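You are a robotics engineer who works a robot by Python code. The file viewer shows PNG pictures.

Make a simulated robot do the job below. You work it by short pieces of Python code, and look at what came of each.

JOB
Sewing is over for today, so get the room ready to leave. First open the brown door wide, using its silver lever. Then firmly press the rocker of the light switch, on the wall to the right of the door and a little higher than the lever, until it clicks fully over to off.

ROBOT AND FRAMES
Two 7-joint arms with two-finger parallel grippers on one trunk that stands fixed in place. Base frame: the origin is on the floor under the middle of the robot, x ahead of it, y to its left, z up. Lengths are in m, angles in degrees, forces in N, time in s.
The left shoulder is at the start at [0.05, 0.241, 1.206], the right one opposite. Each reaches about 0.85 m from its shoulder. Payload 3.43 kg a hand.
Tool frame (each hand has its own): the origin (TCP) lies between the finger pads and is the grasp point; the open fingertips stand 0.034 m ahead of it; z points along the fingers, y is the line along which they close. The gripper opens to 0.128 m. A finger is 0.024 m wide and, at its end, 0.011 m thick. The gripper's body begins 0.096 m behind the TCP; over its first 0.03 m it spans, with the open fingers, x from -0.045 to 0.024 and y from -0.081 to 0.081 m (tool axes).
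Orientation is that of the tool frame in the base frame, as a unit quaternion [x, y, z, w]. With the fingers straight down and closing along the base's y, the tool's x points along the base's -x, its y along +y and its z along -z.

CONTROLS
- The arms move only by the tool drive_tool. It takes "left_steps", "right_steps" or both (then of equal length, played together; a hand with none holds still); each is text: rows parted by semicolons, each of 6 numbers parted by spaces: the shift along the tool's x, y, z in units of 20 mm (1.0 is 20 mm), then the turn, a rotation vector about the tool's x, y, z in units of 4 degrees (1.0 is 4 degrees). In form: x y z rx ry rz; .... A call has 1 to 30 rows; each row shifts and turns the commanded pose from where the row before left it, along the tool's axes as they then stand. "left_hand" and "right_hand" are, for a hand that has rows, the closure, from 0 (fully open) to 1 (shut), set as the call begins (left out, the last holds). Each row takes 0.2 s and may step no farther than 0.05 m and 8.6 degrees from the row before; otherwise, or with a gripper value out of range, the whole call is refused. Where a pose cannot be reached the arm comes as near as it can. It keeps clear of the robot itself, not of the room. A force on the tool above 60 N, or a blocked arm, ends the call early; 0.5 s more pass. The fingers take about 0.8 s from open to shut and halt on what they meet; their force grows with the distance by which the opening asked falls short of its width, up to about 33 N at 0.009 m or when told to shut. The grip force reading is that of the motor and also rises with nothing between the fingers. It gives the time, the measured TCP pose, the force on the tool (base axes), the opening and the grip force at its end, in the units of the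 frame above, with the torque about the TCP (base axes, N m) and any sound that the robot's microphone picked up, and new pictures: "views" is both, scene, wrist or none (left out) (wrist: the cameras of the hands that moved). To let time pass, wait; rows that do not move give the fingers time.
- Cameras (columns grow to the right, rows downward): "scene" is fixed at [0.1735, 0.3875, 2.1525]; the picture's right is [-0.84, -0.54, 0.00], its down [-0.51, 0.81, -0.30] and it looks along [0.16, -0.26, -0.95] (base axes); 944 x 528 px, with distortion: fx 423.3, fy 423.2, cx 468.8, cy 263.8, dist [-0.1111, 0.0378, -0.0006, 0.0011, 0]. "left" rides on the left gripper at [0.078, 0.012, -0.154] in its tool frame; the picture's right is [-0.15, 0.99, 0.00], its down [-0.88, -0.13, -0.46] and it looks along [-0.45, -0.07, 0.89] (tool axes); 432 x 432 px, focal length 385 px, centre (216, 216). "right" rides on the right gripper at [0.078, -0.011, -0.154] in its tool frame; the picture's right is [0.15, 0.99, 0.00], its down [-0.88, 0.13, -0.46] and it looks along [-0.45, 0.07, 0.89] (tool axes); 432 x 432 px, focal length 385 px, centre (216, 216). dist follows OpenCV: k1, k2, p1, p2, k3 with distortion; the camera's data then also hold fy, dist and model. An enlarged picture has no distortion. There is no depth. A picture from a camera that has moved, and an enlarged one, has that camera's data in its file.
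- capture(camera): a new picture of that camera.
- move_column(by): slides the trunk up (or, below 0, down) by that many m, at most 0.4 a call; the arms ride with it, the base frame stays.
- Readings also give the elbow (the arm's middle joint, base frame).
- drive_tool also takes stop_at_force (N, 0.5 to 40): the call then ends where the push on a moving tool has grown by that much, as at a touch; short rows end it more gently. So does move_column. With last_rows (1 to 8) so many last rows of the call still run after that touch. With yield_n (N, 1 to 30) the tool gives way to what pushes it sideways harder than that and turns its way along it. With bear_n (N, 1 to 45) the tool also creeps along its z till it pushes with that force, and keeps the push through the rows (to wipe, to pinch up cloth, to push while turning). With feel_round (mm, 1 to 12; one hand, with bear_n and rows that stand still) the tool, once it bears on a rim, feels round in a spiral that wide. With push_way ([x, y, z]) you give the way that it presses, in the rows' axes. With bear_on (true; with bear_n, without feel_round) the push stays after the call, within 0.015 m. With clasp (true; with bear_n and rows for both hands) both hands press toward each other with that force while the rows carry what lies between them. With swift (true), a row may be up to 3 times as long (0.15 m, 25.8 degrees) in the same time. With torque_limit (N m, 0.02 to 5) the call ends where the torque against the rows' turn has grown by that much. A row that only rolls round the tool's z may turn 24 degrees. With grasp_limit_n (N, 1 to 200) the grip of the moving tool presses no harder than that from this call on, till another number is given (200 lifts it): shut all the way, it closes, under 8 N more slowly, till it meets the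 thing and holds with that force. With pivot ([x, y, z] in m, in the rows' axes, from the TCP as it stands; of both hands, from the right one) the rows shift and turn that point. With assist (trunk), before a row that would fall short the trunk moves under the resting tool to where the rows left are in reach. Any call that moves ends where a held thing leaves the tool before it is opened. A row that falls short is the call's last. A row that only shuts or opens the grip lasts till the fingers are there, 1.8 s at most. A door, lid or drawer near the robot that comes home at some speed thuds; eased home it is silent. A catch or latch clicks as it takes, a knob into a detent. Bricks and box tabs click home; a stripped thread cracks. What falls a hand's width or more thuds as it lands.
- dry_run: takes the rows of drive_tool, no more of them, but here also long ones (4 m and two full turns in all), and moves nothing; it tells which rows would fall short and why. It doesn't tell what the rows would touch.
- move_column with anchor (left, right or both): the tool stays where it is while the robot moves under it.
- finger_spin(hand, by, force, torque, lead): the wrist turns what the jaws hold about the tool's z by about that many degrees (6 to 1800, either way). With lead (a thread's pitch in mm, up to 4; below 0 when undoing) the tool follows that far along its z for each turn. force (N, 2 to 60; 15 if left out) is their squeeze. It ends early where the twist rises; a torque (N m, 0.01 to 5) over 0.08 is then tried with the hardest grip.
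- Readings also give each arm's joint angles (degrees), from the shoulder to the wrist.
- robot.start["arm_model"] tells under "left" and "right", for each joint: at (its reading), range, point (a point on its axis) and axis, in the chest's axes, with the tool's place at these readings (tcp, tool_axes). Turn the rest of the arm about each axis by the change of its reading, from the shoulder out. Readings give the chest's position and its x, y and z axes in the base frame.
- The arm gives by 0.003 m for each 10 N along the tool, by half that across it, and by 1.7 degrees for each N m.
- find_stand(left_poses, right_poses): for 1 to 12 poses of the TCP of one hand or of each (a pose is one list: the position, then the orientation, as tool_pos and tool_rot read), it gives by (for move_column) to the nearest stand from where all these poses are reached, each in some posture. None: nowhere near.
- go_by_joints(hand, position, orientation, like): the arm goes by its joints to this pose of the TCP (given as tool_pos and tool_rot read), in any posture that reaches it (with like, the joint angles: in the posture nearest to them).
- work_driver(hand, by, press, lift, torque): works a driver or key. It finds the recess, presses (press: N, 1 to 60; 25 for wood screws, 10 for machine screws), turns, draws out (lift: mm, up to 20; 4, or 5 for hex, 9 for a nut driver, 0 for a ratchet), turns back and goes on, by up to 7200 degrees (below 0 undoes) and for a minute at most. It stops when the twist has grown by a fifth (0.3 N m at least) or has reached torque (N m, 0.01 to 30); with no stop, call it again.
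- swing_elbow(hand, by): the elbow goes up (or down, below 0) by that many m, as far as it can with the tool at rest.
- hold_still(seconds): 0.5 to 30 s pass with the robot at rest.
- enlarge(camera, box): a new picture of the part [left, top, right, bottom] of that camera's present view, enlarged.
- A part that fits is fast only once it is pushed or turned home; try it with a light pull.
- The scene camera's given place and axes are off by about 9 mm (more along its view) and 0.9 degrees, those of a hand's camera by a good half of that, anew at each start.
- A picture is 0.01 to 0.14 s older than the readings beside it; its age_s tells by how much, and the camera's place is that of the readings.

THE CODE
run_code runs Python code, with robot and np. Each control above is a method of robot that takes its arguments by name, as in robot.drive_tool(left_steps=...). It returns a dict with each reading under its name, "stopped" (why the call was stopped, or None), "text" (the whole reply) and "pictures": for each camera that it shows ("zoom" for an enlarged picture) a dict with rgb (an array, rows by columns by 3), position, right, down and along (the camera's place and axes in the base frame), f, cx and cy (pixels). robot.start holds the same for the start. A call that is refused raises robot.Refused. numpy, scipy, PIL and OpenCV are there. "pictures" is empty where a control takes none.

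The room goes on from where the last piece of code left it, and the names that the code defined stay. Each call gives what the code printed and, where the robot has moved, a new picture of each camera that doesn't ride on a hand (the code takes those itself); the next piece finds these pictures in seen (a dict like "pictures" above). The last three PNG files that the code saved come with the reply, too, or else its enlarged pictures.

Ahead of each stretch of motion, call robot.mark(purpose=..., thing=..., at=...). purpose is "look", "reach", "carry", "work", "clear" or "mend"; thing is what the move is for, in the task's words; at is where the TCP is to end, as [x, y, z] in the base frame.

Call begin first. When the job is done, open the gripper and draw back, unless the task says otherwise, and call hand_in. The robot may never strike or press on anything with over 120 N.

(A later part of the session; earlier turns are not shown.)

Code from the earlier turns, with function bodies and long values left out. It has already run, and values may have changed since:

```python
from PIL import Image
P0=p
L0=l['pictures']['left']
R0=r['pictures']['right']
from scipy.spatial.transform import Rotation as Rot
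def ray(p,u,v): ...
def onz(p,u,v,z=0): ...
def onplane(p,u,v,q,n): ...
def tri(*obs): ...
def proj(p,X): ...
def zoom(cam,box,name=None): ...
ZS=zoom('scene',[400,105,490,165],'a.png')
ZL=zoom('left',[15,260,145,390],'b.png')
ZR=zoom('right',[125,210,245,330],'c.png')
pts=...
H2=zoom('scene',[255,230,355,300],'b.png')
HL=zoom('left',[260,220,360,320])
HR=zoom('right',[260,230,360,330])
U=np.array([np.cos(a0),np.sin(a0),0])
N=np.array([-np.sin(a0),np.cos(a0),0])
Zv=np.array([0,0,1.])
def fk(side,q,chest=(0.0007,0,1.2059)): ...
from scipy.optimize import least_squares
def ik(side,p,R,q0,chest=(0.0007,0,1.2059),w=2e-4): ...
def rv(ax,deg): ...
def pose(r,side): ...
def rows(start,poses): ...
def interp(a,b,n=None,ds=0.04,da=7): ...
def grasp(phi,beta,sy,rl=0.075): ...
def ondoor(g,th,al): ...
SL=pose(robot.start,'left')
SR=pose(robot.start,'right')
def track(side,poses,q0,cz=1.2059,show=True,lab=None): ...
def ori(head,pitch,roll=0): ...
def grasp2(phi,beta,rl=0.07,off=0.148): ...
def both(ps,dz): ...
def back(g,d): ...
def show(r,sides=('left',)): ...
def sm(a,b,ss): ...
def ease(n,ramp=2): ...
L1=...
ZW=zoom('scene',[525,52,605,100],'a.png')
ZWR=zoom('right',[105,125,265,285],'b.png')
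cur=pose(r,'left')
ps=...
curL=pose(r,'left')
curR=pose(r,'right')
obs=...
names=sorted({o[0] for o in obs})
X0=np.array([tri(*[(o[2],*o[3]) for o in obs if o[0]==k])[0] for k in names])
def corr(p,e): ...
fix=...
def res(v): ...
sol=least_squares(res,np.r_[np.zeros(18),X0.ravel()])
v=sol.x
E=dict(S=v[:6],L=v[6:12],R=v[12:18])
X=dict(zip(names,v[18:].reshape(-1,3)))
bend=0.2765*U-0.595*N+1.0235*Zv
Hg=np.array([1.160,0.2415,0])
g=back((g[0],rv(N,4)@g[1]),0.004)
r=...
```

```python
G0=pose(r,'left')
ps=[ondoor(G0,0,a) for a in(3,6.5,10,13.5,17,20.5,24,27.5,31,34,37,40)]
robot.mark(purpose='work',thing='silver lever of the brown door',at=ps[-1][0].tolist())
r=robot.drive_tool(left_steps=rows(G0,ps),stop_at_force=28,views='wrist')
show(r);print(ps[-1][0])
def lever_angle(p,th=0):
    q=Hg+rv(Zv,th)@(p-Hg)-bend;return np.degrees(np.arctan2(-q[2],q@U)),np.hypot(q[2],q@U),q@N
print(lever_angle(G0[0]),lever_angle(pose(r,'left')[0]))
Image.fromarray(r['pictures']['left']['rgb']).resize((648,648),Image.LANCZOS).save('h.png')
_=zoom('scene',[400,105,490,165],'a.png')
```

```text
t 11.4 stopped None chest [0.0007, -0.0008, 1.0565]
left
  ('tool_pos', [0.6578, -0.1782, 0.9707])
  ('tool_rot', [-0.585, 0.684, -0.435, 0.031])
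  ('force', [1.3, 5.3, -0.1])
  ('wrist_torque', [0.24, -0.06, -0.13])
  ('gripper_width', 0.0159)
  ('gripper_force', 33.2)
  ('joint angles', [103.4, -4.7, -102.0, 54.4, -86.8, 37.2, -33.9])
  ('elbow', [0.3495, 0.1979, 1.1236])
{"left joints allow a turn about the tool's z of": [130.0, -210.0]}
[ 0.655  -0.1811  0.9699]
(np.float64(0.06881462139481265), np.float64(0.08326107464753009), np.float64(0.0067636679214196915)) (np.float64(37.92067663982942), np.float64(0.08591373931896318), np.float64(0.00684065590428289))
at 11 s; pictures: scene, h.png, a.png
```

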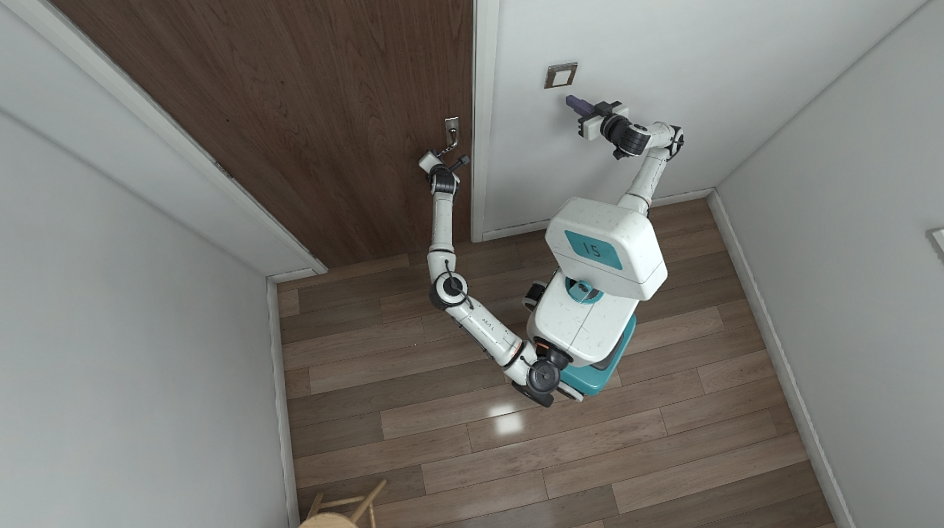

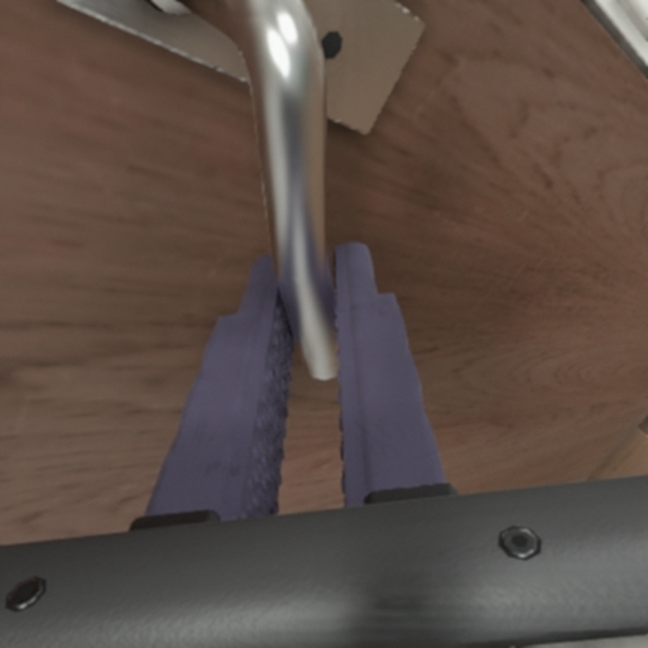

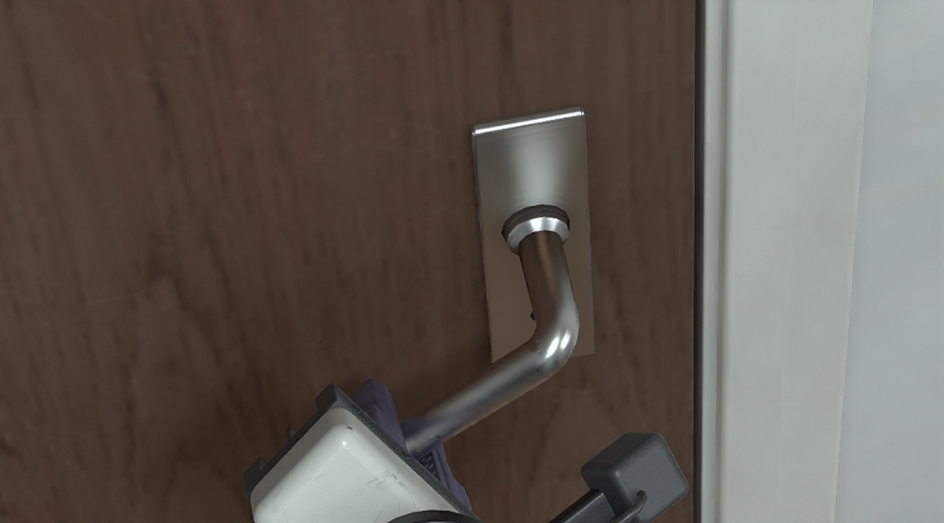

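```python
c=ondoor(G0,0,40)
ps=[ondoor(G0,t,a) for t,a in[(0,42),(0.2,43),(0.6,43),(1,43),(1.4,43),(1.8,43),(2.2,43)]]
robot.mark(purpose='work',thing='brown door, by its silver lever',at=ps[-1][0].tolist())
r=robot.drive_tool(left_steps=rows(c,ps),stop_at_force=22,views='wrist')
show(r);print(ps[-1][0],lever_angle(pose(r,'left')[0],2.2))
Image.fromarray(r['pictures']['left']['rgb']).resize((648,648),Image.LANCZOS).save('h.png')
_=zoom('scene',[390,105,510,185],'a.png')
```

```text
t 13.3 stopped None chest [0.001, -0.0009, 1.0564]
left
  ('tool_pos', [0.6419, -0.161, 0.9694])
  ('tool_rot', [-0.577, 0.688, -0.44, 0.004])
  ('force', [4.2, 4.5, 0.3])
  ('wrist_torque', [0.17, -0.78, -0.02])
  ('gripper_width', 0.016)
  ('gripper_force', 32.8)
  ('joint angles', [103.6, 1.6, -101.3, 63.0, -86.8, 35.8, -33.0])
  ('elbow', [0.3537, 0.2299, 1.1257])
{"left joints allow a turn about the tool's z of": [130.0, -210.0]}
[ 0.637  -0.1633  0.9666] (np.float64(39.32022507188712), np.float64(0.0853778252743525), np.float64(0.005181504403430976))
at 13 s; pictures: scene, h.png, a.png
```

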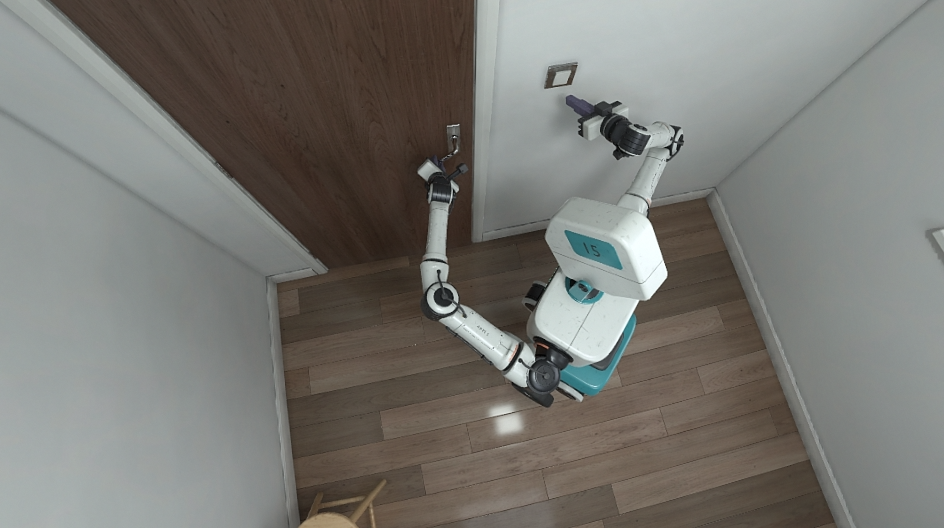

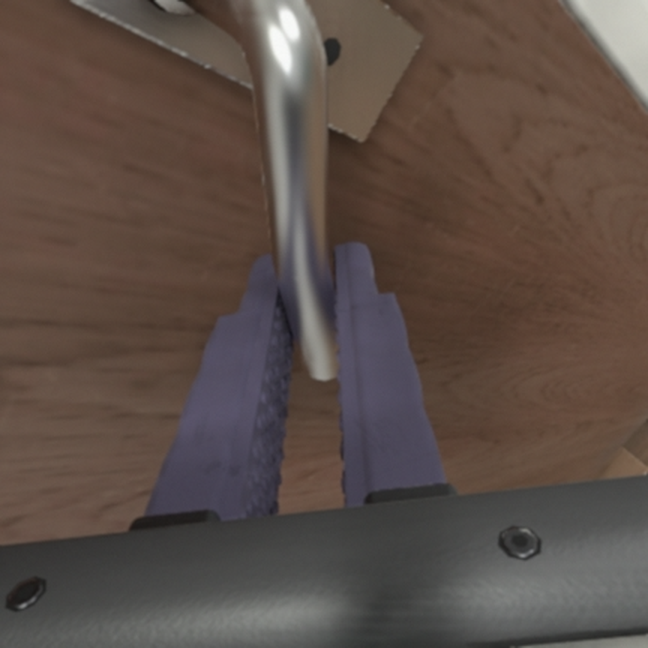

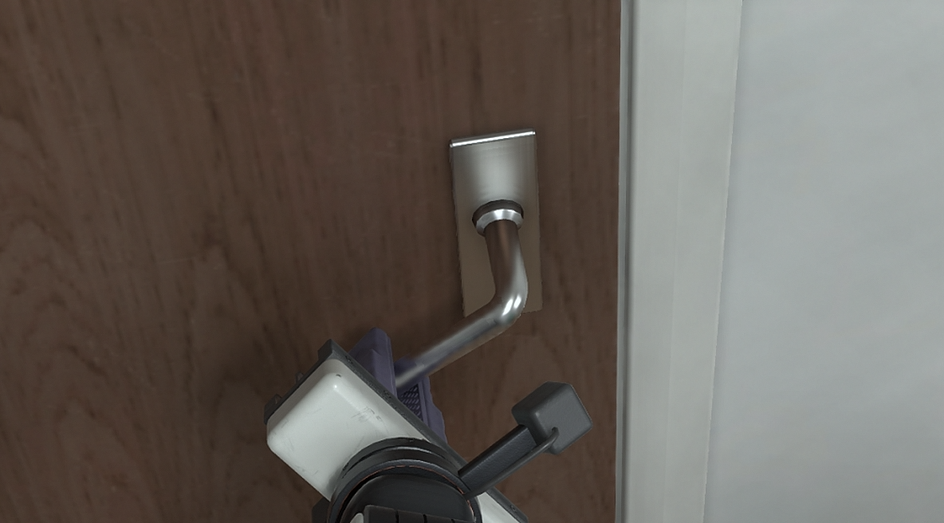

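```python
c=ondoor(G0,2.2,43)
seq=[(3,41),(4.2,39),(5.6,35),(7.2,29),(9,22),(11,15),(13,8),(15,3),(17,0),(19,0),(21,0),(23,0),(25,0),(26.6,0),(27.6,0),(28,0)]
ps=[ondoor(G0,t,a) for t,a in seq]
print(robot.dry_run(left_steps=rows(c,ps+[ondoor(G0,t,0) for t in(30,33,36,39,42,45,48,51,53,55,56,57)]))['text'])
robot.mark(purpose='work',thing='brown door, by its silver lever',at=ps[-1][0].tolist())
r=robot.drive_tool(left_steps=rows(c,ps),views='wrist')
show(r);print(ps[-1][0],lever_angle(pose(r,'left')[0],28))
Image.fromarray(r['pictures']['left']['rgb']).resize((648,648),Image.LANCZOS).save('h.png')
```

```text
left hand would fall short: row 28 (row 28: joint 6, 7 at its end (1 is at the shoulder); short by 0.012 m and 1.0 degrees; another posture of the arm reaches the last pose; with assist the robot looks for a place from which the rows are in reach)
t 16.7 stopped None chest [0.0004, -0.001, 1.0561]
left
  ('tool_pos', [0.5345, 0.1086, 1.0241])
  ('tool_rot', [-0.248, 0.827, -0.456, 0.217])
  ('force', [-6.0, -0.4, -0.2])
  ('wrist_torque', [-0.07, 0.44, -0.17])
  ('gripper_width', 0.016)
  ('gripper_force', 32.7)
  ('joint angles', [129.6, 55.9, -121.8, 115.9, -80.7, 23.0, -86.5])
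  ('elbow', [0.201, 0.4883, 1.1705])
{"left joints allow a turn about the tool's z of": [90.0, -290.0], 'heard': 'thud'}
[0.5344 0.111  1.0234] (np.float64(-0.41591930468367194), np.float64(0.0826549026340084), np.float64(0.004419692231228597))
at 17 s; pictures: scene, h.png
```

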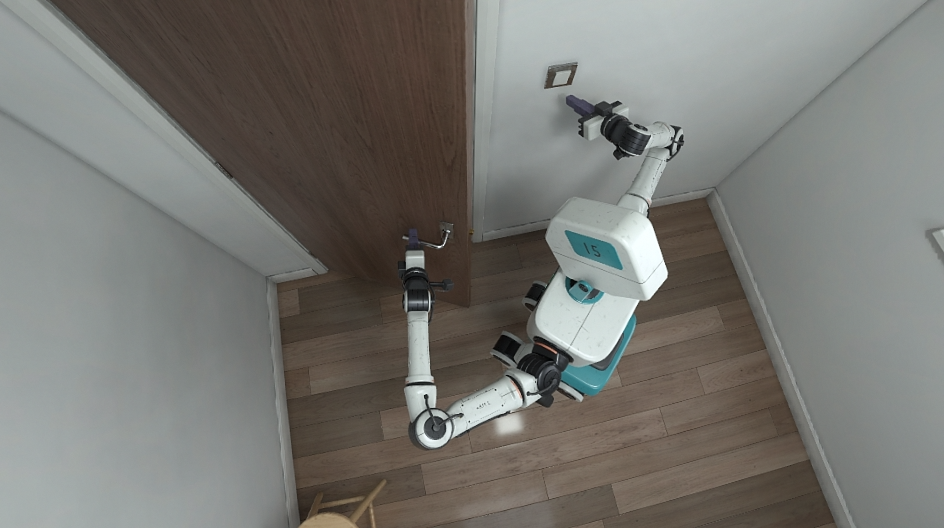

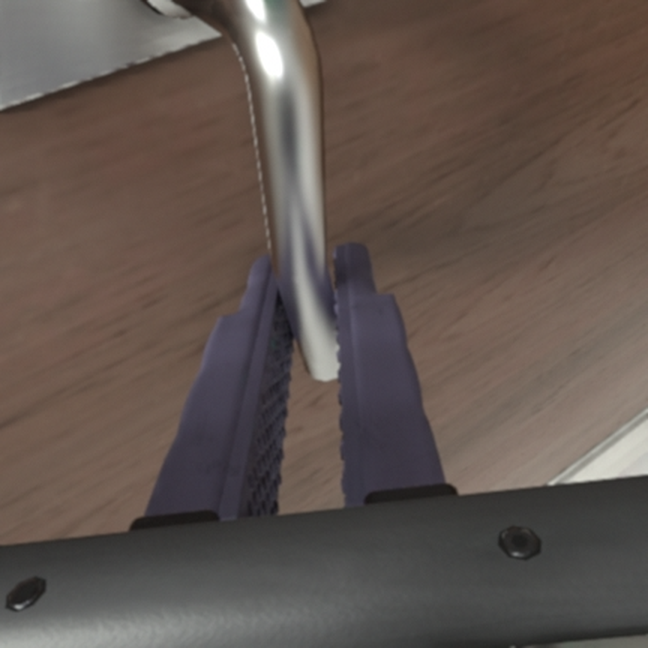

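```python
S=seen['scene']
for uv,z in[((492,353),0.15),((503,333),0.15),((524,303),0.15),((469,307),0.01)]:
    q=onz(corr(S,E['S']),*uv,z);print(q,np.linalg.norm((q-Hg)[:2]))
_=zoom('scene',[400,220,620,400],'a.png')
df=np.abs(S['rgb'].astype(int)-P0['rgb']).sum(2).clip(0,255).astype(np.uint8);Image.fromarray(df).save('b.png')
c=ondoor(G0,28,0)
print(robot.dry_run(left_steps=rows(c,[ondoor(G0,t,0) for t in(28.5,29.5,31,33,35,37,39,41,43,45,47,49,51,52.7,54,55,55.5,56)]))['text'])
```

```text
[0.1887 0.1554 0.15  ] 0.9751004247654002
[0.1942 0.0473 0.15  ] 0.9851096451017429
[ 0.184  -0.1319  0.15  ] 1.0450002573669204
[0.4138 0.0029 0.01  ] 0.7834132127696762
every row is in reach
at 17 s; pictures: scene, a.png, b.png
```

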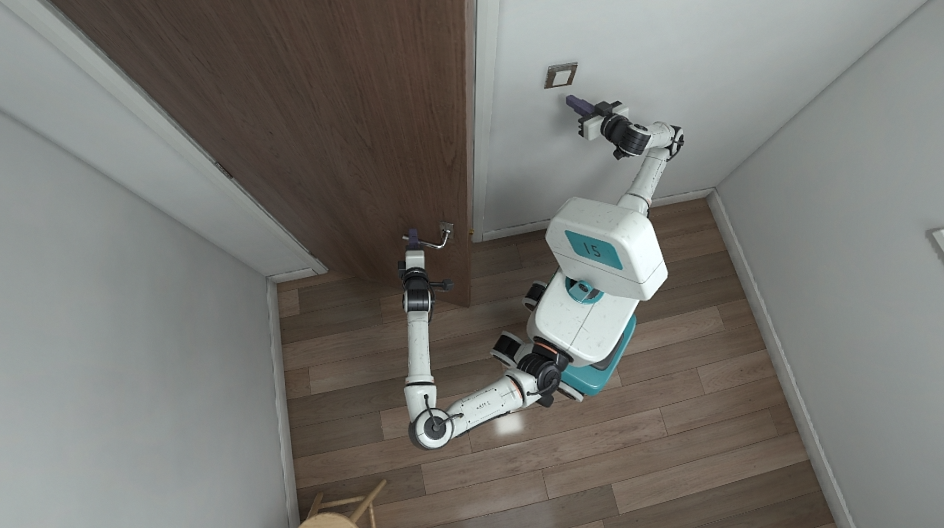

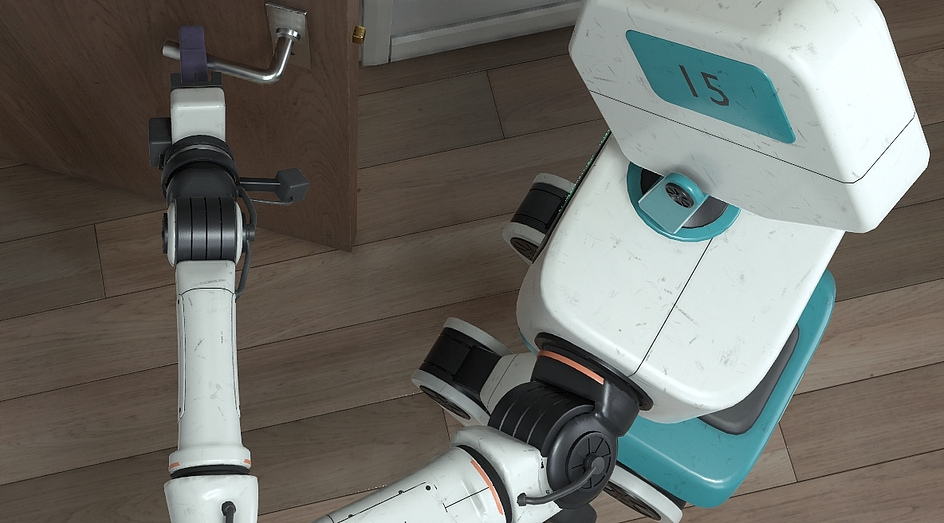

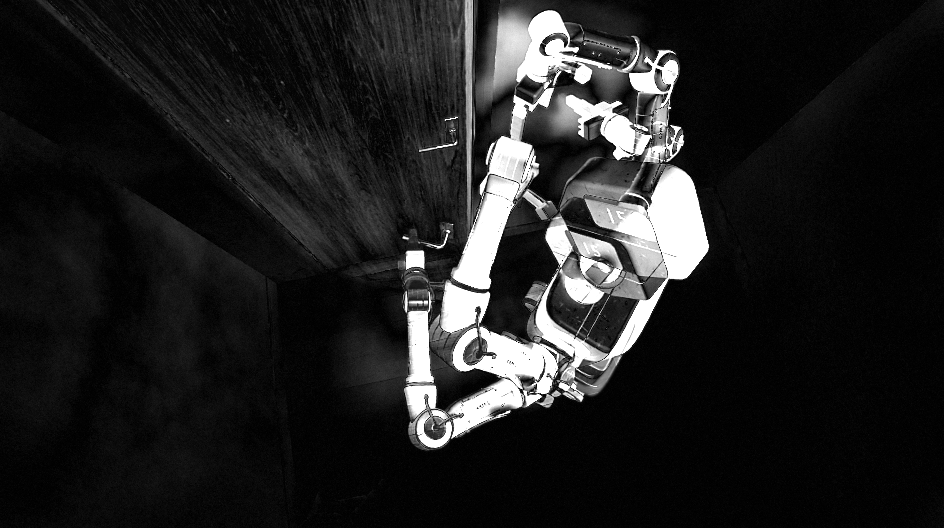

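```python
def onarc(t,gr=G0):
    return ondoor((gr[0]-U*0.0018*(t-28)/27,gr[1]),t,0)
ps=[onarc(t) for t in(28.5,29.5,31,33,35,37,39,41,43,45,47,49,51,52.6,53.9,54.8,55.3,55.5)]
robot.mark(purpose='work',thing='brown door, by its silver lever',at=ps[-1][0].tolist())
r=robot.drive_tool(left_steps=rows(c,ps),views='wrist');c=ps[-1]
show(r);print(ps[-1][0],lever_angle(pose(r,'left')[0],55.5))
Image.fromarray(r['pictures']['left']['rgb']).resize((648,648),Image.LANCZOS).save('h.png')
ZD=zoom('scene',[320,230,520,400],'a.png')
```

```text
t 20.6 stopped None chest [0.0005, -0.0002, 1.0562]
left
  ('tool_pos', [0.5432, 0.4139, 1.0226])
  ('tool_rot', [-0.042, 0.864, -0.491, 0.102])
  ('force', [-3.0, -0.3, -4.9])
  ('wrist_torque', [0.17, 0.31, -0.23])
  ('gripper_width', 0.0159)
  ('gripper_force', 33.0)
  ('joint angles', [78.8, 53.8, -34.2, 42.1, -67.0, 109.3, -172.4])
  ('elbow', [0.2407, 0.485, 1.0309])
{"left joints allow a turn about the tool's z of": [0.0, -350.0]}
[0.5431 0.415  1.0234] (np.float64(0.6305455762063867), np.float64(0.08178194313718659), np.float64(0.005736774961032259))
at 21 s; pictures: scene, h.png, a.png
```

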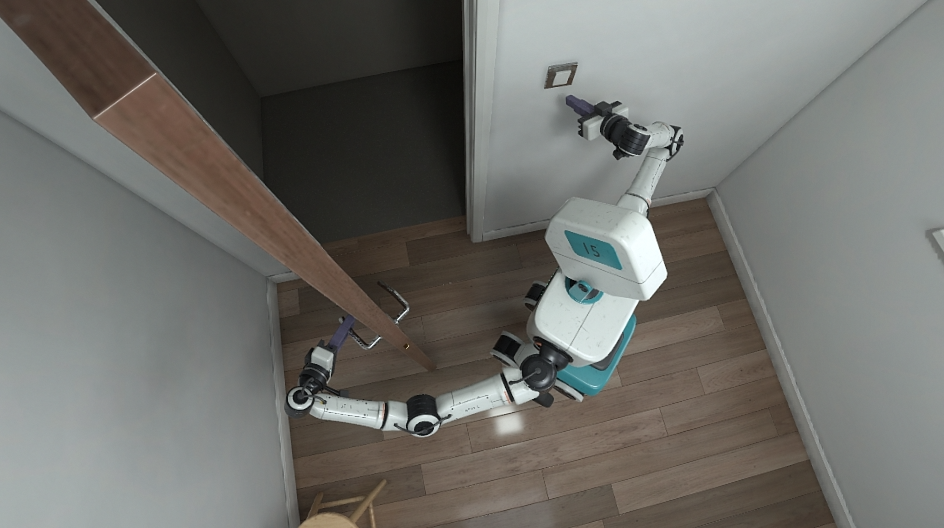

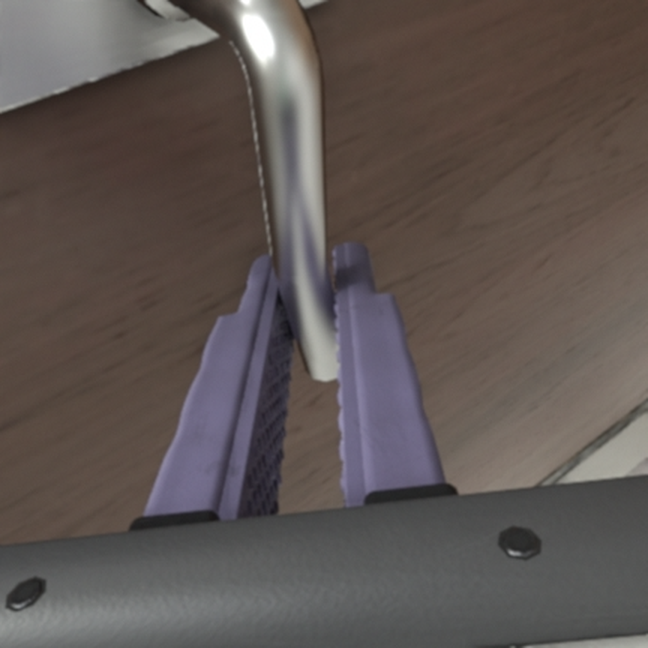

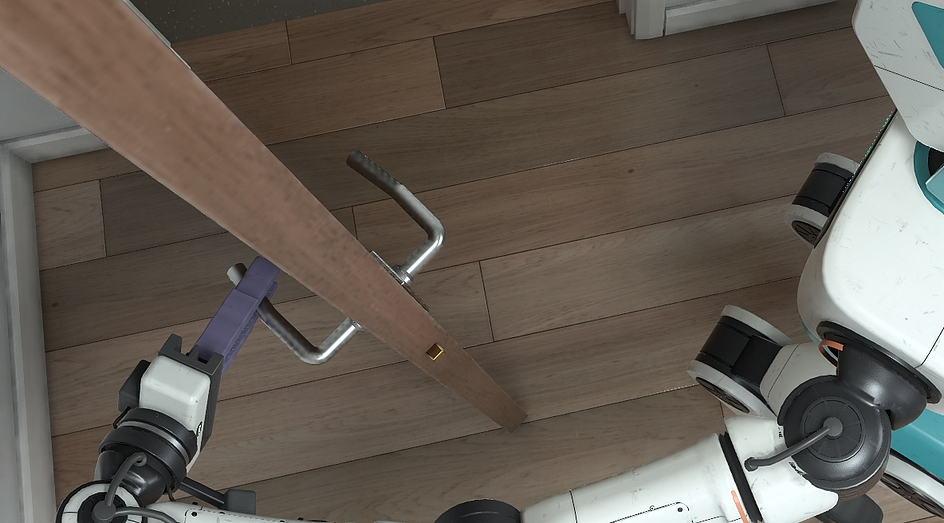

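```python
TH=55.4
def todoor(p,th=TH):
    q=Hg+(np.atleast_2d(p)-Hg)@rv(Zv,th).T;return np.c_[q@U,q@N,q[:,2]]
for k,uv,z in[('itip',(235,269),1.019),('ibend',(316,358),1.0235),('otip',(353,157),1.019),('obend',(439,236),1.0235),('bolt',(435,351),1.0235),('e1',(511,431),0.01),('e2',(527,415),0.01)]:
    q=onz(corr(ZD,E['S']),*uv,z);print(k,q,todoor(q))
def handpts(w):
    P=[]
    for z in np.linspace(-0.096,0.034,8):
        th=0.011 if z>0.01 else 0.022
        for x in(-0.013,0.013):
            for y in(w/2,w/2+th): P+=[(x,y,z),(x,-y,z)]
    for z in(-0.096,-0.126,-0.16):
        for x in(-0.05,0.03):
            for y in(-0.081,0,0.081):P.append((x,y,z))
    for dx in(-.025,.025):
        for dy in(-.025,.025):
            for dz in(-.03,.015):P.append((0.085+dx,0.012+dy,-0.154+dz))
    return np.array(P)
def doordist(P,th=TH):
    q=todoor(P,th);du=np.maximum(0,0.200-q[:,0]);dn=np.maximum(0,np.abs(q[:,1]+0.669)-0.021)
    return np.hypot(du,dn).min()
from scipy.interpolate import CubicSpline,PchipInterpolator
from scipy.spatial.transform import RotationSpline
def spline(keys,n,ramp=2):
    d=[0]+[max(np.linalg.norm(b[0]-a[0])/0.03,np.degrees(Rot.from_matrix(a[1].T@b[1]).magnitude())/7) for a,b in zip(keys,keys[1:])]
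    t=np.cumsum(d);t/=t[-1]
    cs=CubicSpline(t,[k[0] for k in keys],bc_type='natural');rs=RotationSpline(t,Rot.from_matrix([k[1] for k in keys]))
    return [(cs(s),rs(min(s,1)).as_matrix()) for s in ease(n,ramp)]
def check(start,ps,q0,w=0.044,verbose=True):
    qs=track('left',ps,q0,1.056,show=False);pv=start
    for i,((p,R),q) in enumerate(zip(ps,qs)):
        P=fk('left',q,(0,0,1.056))[2];fa=P[3]+np.linspace(0,1,8)[:,None]*(P[5]-P[3])
        if verbose:print(i+1,p.round(3),'step %.3f %.1f'%(np.linalg.norm(p-pv[0]),np.degrees(Rot.from_matrix(pv[1].T@R).magnitude())),'hand %.3f arm %.3f'%(doordist(p+handpts(w)@R.T),doordist(fa)),q.round(0),'ws %.3f'%np.linalg.norm(p-0.236*R[:,2]-[0.05,0.241,1.056]))
        pv=(p,R)
qn=r['left_joint angles']
for phi2,beta2 in[(45,35),(50,40),(55,30)]:
  for var in(0,1,2):
    g2=grasp2(phi2,beta2,0.08,0.148);g2=back((g2[0],rv(N,4)@g2[1]),0.006);G2=ondoor(g2,TH,0)
    a=back(c,0.04);a=(a[0]+np.array([-0.035,0,0]),a[1])
    mids=[[(np.array([0.38,0.47,1.07]),ori(-62,45,-85)),(np.array([0.30,0.38,1.09]),ori(-40,62,-85)),(np.array([0.33,0.25,1.09]),ori(-10,58,-90))],
          [(np.array([0.38,0.47,1.08]),ori(-62,42,-85)),(np.array([0.30,0.38,1.12]),ori(-40,55,-85)),(np.array([0.33,0.26,1.12]),ori(-10,48,-90))],
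          [(np.array([0.38,0.47,1.08]),ori(-62,45,-80)),(np.array([0.305,0.38,1.11]),ori(-45,62,-80)),(np.array([0.34,0.26,1.11]),ori(-10,58,-90))]][var]
    ps=spline([c,a]+mids+[back(G2,0.06)],24)
    full=ps+[G2]+[ondoor(g2,t,0) for t in(64,72,80,85,88)]
    print(phi2,beta2,var,robot.dry_run(left_steps=rows(c,full))['text'][:160])
```

```text
itip [0.5767 0.4007 1.019 ] [[ 0.3938 -0.5948  1.019 ]]
ibend [0.4665 0.4247 1.0235] [[ 0.281  -0.592   1.0235]]
otip [0.5493 0.259  1.019 ] [[ 0.3936 -0.7391  1.019 ]]
obend [0.4383 0.2774 1.0235] [[ 0.2812 -0.742   1.0235]]
bolt [0.382  0.3634 1.0235] [[ 0.2097 -0.6682  1.0235]]
e1 [0.3921 0.3806 0.01  ] [[ 0.2163 -0.6494  0.01  ]]
e2 [0.3843 0.3453 0.01  ] [[ 0.2153 -0.6855  0.01  ]]
45 35 0 every row is in reach
45 35 1 every row is in reach
45 35 2 every row is in reach
50 40 0 every row is in reach
50 40 1 every row is in reach
50 40 2 every row is in reach
55 30 0 left hand would fall short: row 21, 22, 23, 24 (row 21: joint 2, 4 at its end (1 is at the shoulder); short by 0.016 m and 7.0 degrees; another posture of the a
55 30 1 left hand would fall short: row 20, 21, 22, 23, 24, 25 (row 20: joint 2, 4 at its end (1 is at the shoulder); short by 0.022 m and 7.0 degrees; another posture 
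55 30 2 left hand would fall short: row 21, 22, 23 (row 21: joint 4 at its end (1 is at the shoulder); short by 0.005 m and 2.0 degrees; another posture of the arm reac
at 21 s; pictures: scene
```

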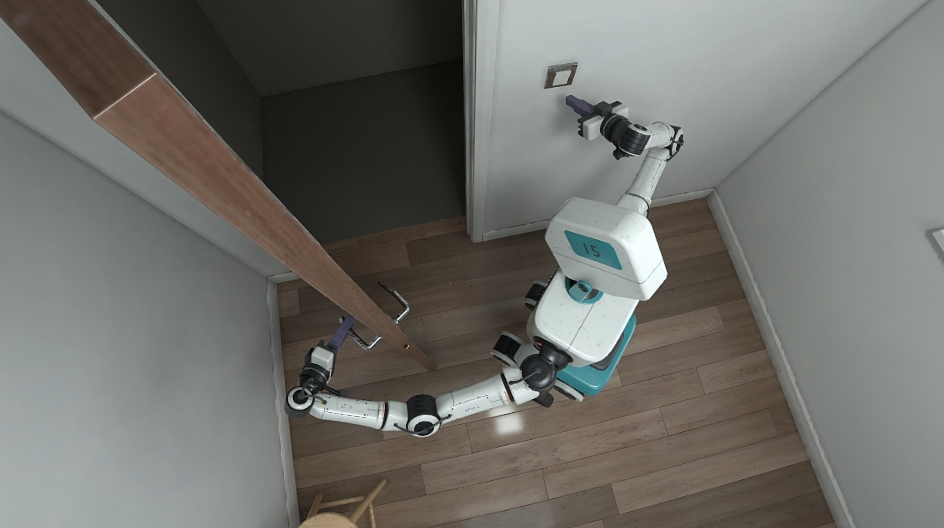

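```python
g2=grasp2(46,35,0.08,0.146);g2=back((g2[0],rv(N,4)@g2[1]),0.006);G2=ondoor(g2,TH,0)
a0_=back(c,0.03);a0_=(a0_[0]+np.array([-0.024,0,0]),rv(Zv,2)@a0_[1])
a=back(c,0.062);a=(a[0]+np.array([-0.075,0,0.01]),rv(Zv,6)@a[1])
mids=[(np.array([0.365,0.475,1.085]),ori(-60,42,-83)),(np.array([0.295,0.38,1.11]),ori(-42,56,-83)),(np.array([0.33,0.26,1.11]),ori(-10,50,-90))]
ps=spline([c,a0_,a]+mids+[back(G2,0.065)],24)
check(c,ps+[G2]+[ondoor(g2,t,0) for t in(58,62,66,72,80,88)],qn,w=0.04)
lev=[]
for off,sg in((0,1),(0.146,-1)):
    for s in np.linspace(0,0.117,20):lev.append(bend-off*N+s*U)
    for s in np.linspace(0,0.05,8):lev.append(bend-off*N-sg*s*N)
lev=Hg+(np.array(lev)-Hg)@rv(Zv,-TH).T
print([round(float(np.linalg.norm((p+handpts(0.04)@R.T)[:,None]-lev[None],axis=2).min()-0.009),3) for p,R in ps])
print(robot.dry_run(left_steps=rows(c,ps+[G2]+[ondoor(g2,t,0) for t in(66,76,85,88,90)]))['text'])
```

```text
1 [0.535 0.422 1.027] step 0.011 0.5 hand 0.019 arm 0.163 [  76.   56.  -33.   45.  -65.  108. -171.] ws 0.579
2 [0.518 0.436 1.035] step 0.023 1.1 hand 0.030 arm 0.181 [  75.   60.  -31.   48.  -63.  109. -169.] ws 0.574
3 [0.492 0.452 1.048] step 0.034 1.7 hand 0.041 arm 0.208 [  72.   65.  -29.   53.  -59.  109. -167.] ws 0.564
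4 [0.463 0.464 1.06 ] step 0.034 2.0 hand 0.048 arm 0.235 [  67.   72.  -27.   59.  -54.  107. -164.] ws 0.551
5 [0.43  0.474 1.07 ] step 0.036 4.0 hand 0.052 arm 0.259 [  63.   80.  -26.   66.  -50.  105. -161.] ws 0.533
6 [0.396 0.479 1.078] step 0.035 6.4 hand 0.051 arm 0.270 [  61.   89.  -28.   74.  -46.  102. -157.] ws 0.511
7 [0.364 0.475 1.085] step 0.033 7.3 hand 0.043 arm 0.261 [  61.   98.  -30.   83.  -44.  100. -152.] ws 0.484
8 [0.336 0.457 1.093] step 0.034 7.0 hand 0.038 arm 0.241 [  62.  104.  -30.   92.  -44.   97. -145.] ws 0.452
9 [0.315 0.429 1.101] step 0.036 6.5 hand 0.029 arm 0.220 [  62.  109.  -27.  102.  -44.   95. -135.] ws 0.417
10 [0.3   0.397 1.107] step 0.036 6.3 hand 0.034 arm 0.204 [  60.  113.  -21.  110.  -43.   92. -124.] ws 0.383
11 [0.293 0.364 1.112] step 0.034 6.6 hand 0.034 arm 0.196 [  56.  117.  -14.  117.  -42.   88. -113.] ws 0.355
12 [0.293 0.334 1.115] step 0.030 7.4 hand 0.040 arm 0.194 [  51.  122.   -7.  122.  -41.   82. -102.] ws 0.330
13 [0.3   0.308 1.115] step 0.028 8.1 hand 0.036 arm 0.191 [ 47. 127.  -2. 127. -40.  74. -91.] ws 0.310
14 [0.311 0.284 1.114] step 0.026 8.6 hand 0.039 arm 0.192 [ 42. 133.   2. 131. -39.  66. -80.] ws 0.292
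15 [0.325 0.265 1.111] step 0.024 8.7 hand 0.044 arm 0.195 [ 38. 141.   6. 134. -39.  57. -69.] ws 0.277
16 [0.34  0.251 1.107] step 0.021 8.5 hand 0.049 arm 0.201 [ 35. 147.   9. 136. -41.  49. -57.] ws 0.264
17 [0.356 0.24  1.102] step 0.020 8.2 hand 0.054 arm 0.207 [ 30. 147.  15. 139. -52.  46. -37.] ws 0.253
18 [0.372 0.234 1.096] step 0.019 8.0 hand 0.057 arm 0.213 [ 23. 147.  22. 140. -65.  47. -15.] ws 0.245
19 [0.389 0.23  1.088] step 0.018 7.9 hand 0.060 arm 0.218 [ 15. 147.  28. 141. -77.  51.   5.] ws 0.240
20 [0.405 0.229 1.081] step 0.019 7.8 hand 0.062 arm 0.220 [  6. 147.  35. 142. -88.  58.  22.] ws 0.239
21 [0.422 0.229 1.073] step 0.019 7.8 hand 0.063 arm 0.210 [ -5. 147.  42. 141. -96.  68.  36.] ws 0.242
22 [0.44  0.231 1.064] step 0.019 7.8 hand 0.055 arm 0.187 [ -17.  147.   48.  139. -103.   79.   47.] ws 0.252
23 [0.451 0.233 1.058] step 0.013 5.3 hand 0.049 arm 0.165 [ -26.  147.   53.  137. -107.   87.   52.] ws 0.262
24 [0.457 0.234 1.055] step 0.006 2.6 hand 0.047 arm 0.154 [ -30.  147.   55.  136. -109.   91.   54.] ws 0.268
25 [0.508 0.262 1.026] step 0.065 0.0 hand 0.010 arm 0.116 [ -36.  144.   48.  130. -120.   85.   52.] ws 0.294
26 [0.509 0.291 1.026] step 0.030 2.6 hand 0.000 arm 0.112 [ -33.  136.   44.  132. -125.   81.   46.] ws 0.283
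27 [0.514 0.336 1.026] step 0.046 4.0 hand 0.000 arm 0.091 [ -28.  123.   37.  133. -132.   74.   35.] ws 0.280
28 [0.523 0.381 1.026] step 0.046 4.0 hand 0.000 arm 0.055 [ -22.  110.   32.  131. -134.   67.   19.] ws 0.292
29 [0.541 0.447 1.026] step 0.068 6.0 hand 0.000 arm 0.046 [ -19.   94.   32.  121. -130.   57.   -9.] ws 0.336
30 [0.575 0.531 1.026] step 0.091 8.0 hand 0.028 arm 0.132 [ -19.   92.   32.  100. -107.   41.  -44.] ws 0.425
31 [0.621 0.61  1.026] step 0.091 8.0 hand 0.133 arm 0.220 [-48. 103.  50.  67. -56.  35. -96.] ws 0.532
[0.007, 0.007, 0.008, 0.011, 0.034, 0.06, 0.082, 0.102, 0.117, 0.126, 0.126, 0.121, 0.113, 0.103, 0.093, 0.083, 0.074, 0.061, 0.049, 0.037, 0.03, 0.023, 0.018, 0.016]
every row is in reach
at 21 s; pictures: scene
```

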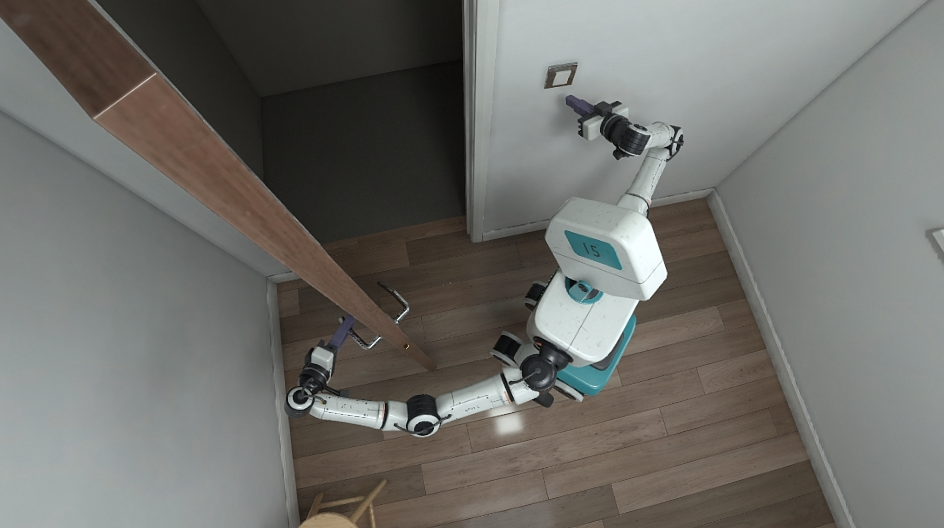

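```python
g2=grasp2(42,34,0.08,0.146);g2=back((g2[0],rv(N,4)@g2[1]),0.007);G2=ondoor(g2,TH,0)
mids=[(np.array([0.362,0.478,1.085]),ori(-60,42,-83)),(np.array([0.292,0.38,1.11]),ori(-42,56,-83)),(np.array([0.33,0.258,1.11]),ori(-10,50,-90))]
ps=spline([c,a0_,a]+mids+[back(G2,0.065)],28)
print('clear at grasp',doordist(G2[0]+handpts(0.04)@G2[1].T),min(doordist(p+handpts(0.04)@R.T) for p,R in ps[2:]))
mx=max(np.degrees(Rot.from_matrix(x[1].T@y[1]).magnitude()) for x,y in zip(ps,ps[1:]));print(mx)
d=robot.dry_run(left_steps=rows(c,ps+[G2]))['text'];print(d)
if 'every row' in d and mx<8.5:
    robot.mark(purpose='clear',thing='silver lever (room side)',at=a[0].tolist())
    r=robot.drive_tool(left_steps='0 0 0 0 0 0',left_hand=0.68);show(r)
    robot.mark(purpose='reach',thing='silver lever on the outer side of the brown door',at=ps[-1][0].tolist())
    r=robot.drive_tool(left_steps=rows(c,ps),views='wrist');c=ps[-1]
    show(r);print(c[0])
    L2=r['pictures']['left']
    Image.fromarray(L2['rgb']).resize((864,864),Image.LANCZOS).save('h.png')
    ZD2=zoom('scene',[320,230,520,400],'a.png')
```

```text
clear at grasp 0.009818908096765572 0.034449311693385685
7.487578072030071
every row is in reach
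t 21.8 stopped None chest [0.0001, -0.0005, 1.0563]
left
  ('tool_pos', [0.5424, 0.4147, 1.0246])
  ('tool_rot', [-0.042, 0.864, -0.491, 0.103])
  ('force', [-0.1, 0.3, -0.4])
  ('wrist_torque', [0.0, 0.01, 0.01])
  ('gripper_width', 0.0407)
  ('gripper_force', 0.1)
  ('joint angles', [78.5, 53.9, -34.2, 42.4, -66.8, 109.1, -172.2])
  ('elbow', [0.2396, 0.4816, 1.0337])
{"left joints allow a turn about the tool's z of": [0.0, -350.0]}
t 27.9 stopped None chest [-0.0, -0.0005, 1.0563]
left
  ('tool_pos', [0.4598, 0.2291, 1.06])
  ('tool_rot', [0.811, -0.264, 0.33, -0.405])
  ('force', [0.0, 0.6, 0.3])
  ('wrist_torque', [0.01, -0.01, 0.03])
  ('gripper_width', 0.0407)
  ('gripper_force', 0.0)
  ('joint angles', [-40.8, 146.3, 66.4, 131.4, -109.6, 102.6, 50.3])
  ('elbow', [0.2331, 0.3995, 1.2537])
{"left joints allow a turn about the tool's z of": [220.0, -120.0]}
[0.4589 0.2293 1.0567]
at 28 s; pictures: scene, h.png, a.png
```

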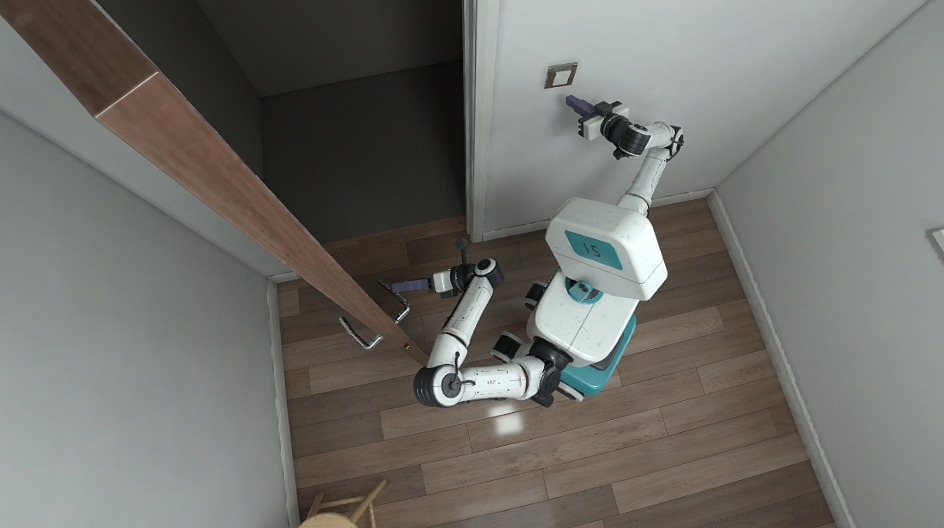

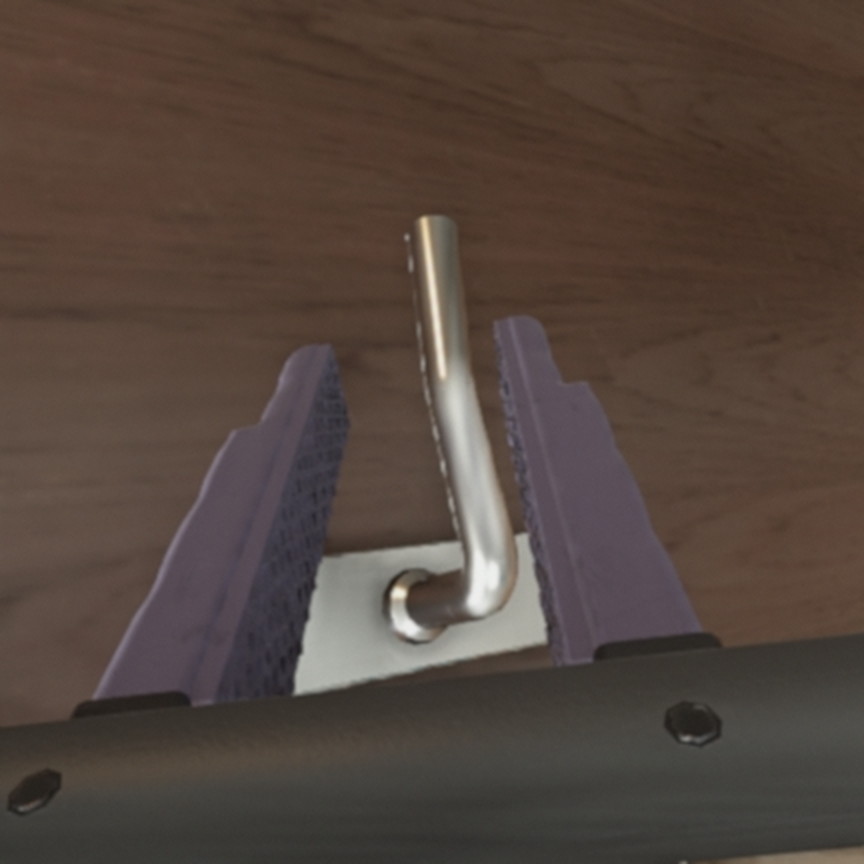

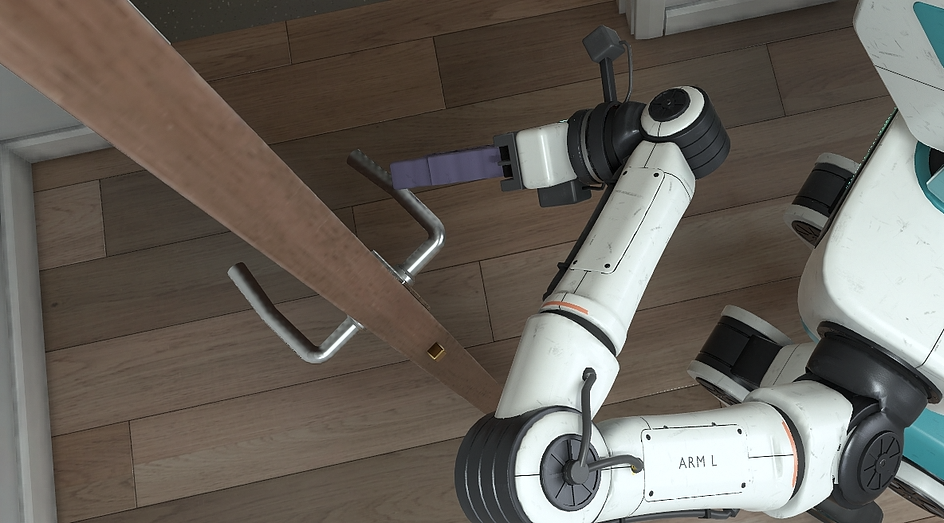

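```python
Lc=corr(L2,E['L']);Sc=corr(ZD2,E['S'])
for k,a_,b_ in[('tip',(436,222),(353,157)),('bend',(490,597),(439,236)),('kink',(448,375),(399,191))]:
    x,e=tri((Lc,a_[0]/2,a_[1]/2),(Sc,*b_));print(k,x,e,todoor(x),'in grasp frame',G2[1].T@(x-G2[0]))
m=pose(r,'left');print('meas-cmd',c[1].T@(m[0]-c[0]),np.degrees(Rot.from_matrix(c[1].T@m[1]).as_rotvec()))
ths=(55.8,56.6,57.8,59.4,61.3,63.3,65.3,67.3,69.3,71.3,73.3,75.3,77.3,79.3,81.3,83.3,85.1,86.6,87.8,88.6,89)
full=sm(c,G2,ease(5))+[ondoor(g2,t,0) for t in ths]
print(robot.dry_run(left_steps=rows(c,full))['text'])
qs=track('left',full,r['left_joint angles'],1.056,show=False)
for t,q in zip([TH]*5+list(ths),qs):
    P=fk('left',q,(0,0,1.056))[2];fa=P[3]+np.linspace(0,1,12)[:,None]*(P[5]-P[3]);print(t,q.round(0),P[3].round(3),round(doordist(fa,t),3))
```

```text
tip [0.551  0.2584 1.0145] [0.0003, 0.0003] [[ 0.3955 -0.7394  1.0145]] in grasp frame [0.0261 0.0043 0.037 ]
bend [0.4345 0.2777 1.0236] [0.0037, 0.0037] [[ 0.2774 -0.7425  1.0236]] in grasp frame [-0.0599  0.0053 -0.0444]
kink [0.4939 0.2626 1.0247] [0.0011, 0.0011] [[ 0.3386 -0.746   1.0247]] in grasp frame [-0.0106  0.0028 -0.0081]
meas-cmd [ 0.0018 -0.0028 -0.001 ] [0.3235 0.3937 0.2252]
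every row is in reach
55.4 [ -42.  146.   65.  131. -111.  102.   50.] [0.233 0.401 1.25 ] 0.122
55.4 [ -43.  145.   64.  130. -113.  101.   49.] [0.235 0.406 1.244] 0.117
55.4 [ -44.  143.   61.  129. -117.   98.   48.] [0.237 0.412 1.235] 0.108
55.4 [ -45.  142.   60.  128. -119.   97.   47.] [0.239 0.416 1.23 ] 0.102
55.4 [ -46.  142.   59.  127. -120.   96.   47.] [0.24  0.418 1.227] 0.099
55.8 [ -45.  141.   59.  128. -121.   95.   46.] [0.236 0.423 1.225] 0.102
56.6 [ -45.  138.   58.  129. -122.   94.   44.] [0.229 0.434 1.221] 0.108
57.8 [ -44.  135.   56.  130. -124.   92.   42.] [0.217 0.449 1.215] 0.117
59.4 [ -42.  130.   55.  131. -127.   89.   38.] [0.201 0.469 1.204] 0.13
61.3 [ -41.  124.   53.  131. -130.   86.   32.] [0.181 0.49  1.188] 0.144
63.3 [ -39.  117.   51.  131. -132.   82.   26.] [0.159 0.509 1.169] 0.16
65.3 [ -38.  111.   50.  130. -134.   78.   19.] [0.139 0.524 1.148] 0.173
67.3 [ -37.  106.   49.  129. -134.   73.   12.] [0.12  0.535 1.128] 0.185
69.3 [ -36.  101.   48.  126. -134.   69.    4.] [0.105 0.542 1.109] 0.193
71.3 [ -35.   97.   48.  123. -133.   64.   -3.] [0.092 0.547 1.093] 0.199
73.3 [ -35.   95.   48.  119. -130.   60.  -11.] [0.083 0.549 1.081] 0.201
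75.3 [ -35.   93.   48.  114. -126.   55.  -18.] [0.078 0.55  1.073] 0.201
77.3 [ -35.   92.   48.  109. -122.   51.  -26.] [0.076 0.55  1.07 ] 0.201
79.3 [ -35.   92.   48.  104. -116.   46.  -34.] [0.076 0.55  1.07 ] 0.201
81.3 [ -36.   93.   48.   97. -109.   42.  -43.] [0.08  0.55  1.075] 0.201
83.3 [ -37.   95.   47.   91. -100.   39.  -53.] [0.087 0.549 1.082] 0.201
85.1 [-40.  98.  48.  84. -89.  36. -64.] [0.096 0.546 1.091] 0.201
86.6 [-43. 100.  49.  77. -79.  34. -74.] [0.107 0.544 1.098] 0.201
87.8 [-47. 102.  51.  72. -71.  34. -83.] [0.117 0.541 1.102] 0.201
88.6 [-49. 104.  53.  68. -65.  35. -89.] [0.125 0.539 1.104] 0.201
89 [-51. 104.  54.  66. -62.  35. -92.] [0.13  0.537 1.105] 0.201
at 28 s; pictures: scene
```

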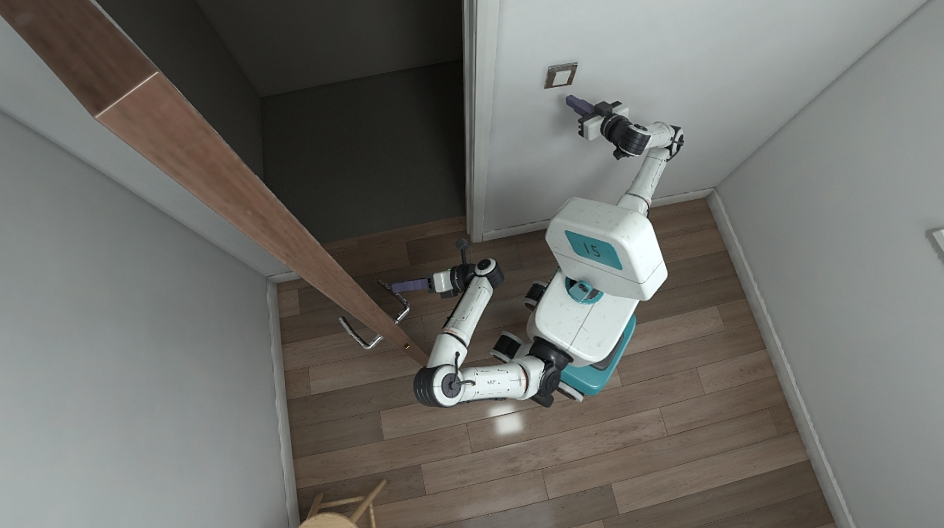

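```python
G2b=(G2[0]+0.003*G2[1][:,1],G2[1])
robot.mark(purpose='reach',thing='silver lever on the outer side of the brown door',at=G2b[0].tolist())
r=robot.drive_tool(left_steps=rows(m,sm(m,G2b,ease(5))));show(r)
if r['stopped'] is None and np.linalg.norm(r['left_force'])<3:
    r=robot.drive_tool(left_steps='0 0 0 0 0 0',left_hand=1,views='wrist');show(r)
    Image.fromarray(r['pictures']['left']['rgb']).save('g.png')
    if 0.012<r['left_gripper_width']<0.022 and np.linalg.norm(r['left_force'])<12:
        G3=pose(r,'left')
        ths=(55.8,56.6,57.8,59.4,61.3,63.3,65.3,67.3,69.3,71.3,73.3,75.3,77.3,79.3,81.2,83,84.6,86,87,87.7,88)
        ps=[ondoor(G3,t-TH,0) for t in ths]
        d=robot.dry_run(left_steps=rows(G3,ps))['text'];print(d)
        if 'every row' in d:
            robot.mark(purpose='work',thing='brown door, by its silver lever',at=ps[-1][0].tolist())
            r=robot.drive_tool(left_steps=rows(G3,ps),views='wrist');c=ps[-1];show(r);print(c[0])
            Image.fromarray(r['pictures']['left']['rgb']).save('h.png')
```

```text
t 29.3 stopped None chest [0.0001, -0.0005, 1.0563]
left
  ('tool_pos', [0.5053, 0.2584, 1.0236])
  ('tool_rot', [0.814, -0.261, 0.324, -0.405])
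  ('force', [-0.9, 0.4, -0.4])
  ('wrist_torque', [0.01, 0.0, 0.02])
  ('gripper_width', 0.0407)
  ('gripper_force', 0.0)
  ('joint angles', [-45.4, 143.4, 58.2, 127.0, -119.7, 95.8, 48.1])
  ('elbow', [0.2416, 0.4135, 1.2314])
{"left joints allow a turn about the tool's z of": [220.0, -130.0]}
t 30.0 stopped None chest [0.0001, -0.0005, 1.0563]
left
  ('tool_pos', [0.506, 0.2582, 1.0238])
  ('tool_rot', [0.814, -0.261, 0.325, -0.405])
  ('force', [0.2, -0.6, 0.0])
  ('wrist_torque', [0.01, -0.01, 0.02])
  ('gripper_width', 0.0161)
  ('gripper_force', 33.2)
  ('joint angles', [-45.2, 143.4, 58.2, 127.0, -119.5, 95.8, 48.0])
  ('elbow', [0.2429, 0.4118, 1.232])
{"left joints allow a turn about the tool's z of": [220.0, -130.0]}
every row is in reach
t 34.7 stopped None chest [-0.0004, 0.0004, 1.0566]
left
  ('tool_pos', [0.618, 0.6089, 1.0242])
  ('tool_rot', [0.705, -0.48, 0.43, -0.294])
  ('force', [-4.3, 1.6, 0.2])
  ('wrist_torque', [-0.18, 0.1, -0.48])
  ('gripper_width', 0.0161)
  ('gripper_force', 33.2)
  ('joint angles', [-42.4, 102.8, 44.5, 71.6, -66.2, 32.8, -85.9])
  ('elbow', [0.1153, 0.5403, 1.1062])
{"left joints allow a turn about the tool's z of": [90.0, -340.0]}
[0.618  0.6079 1.0238]
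at 35 s; pictures: scene, g.png, h.png
```

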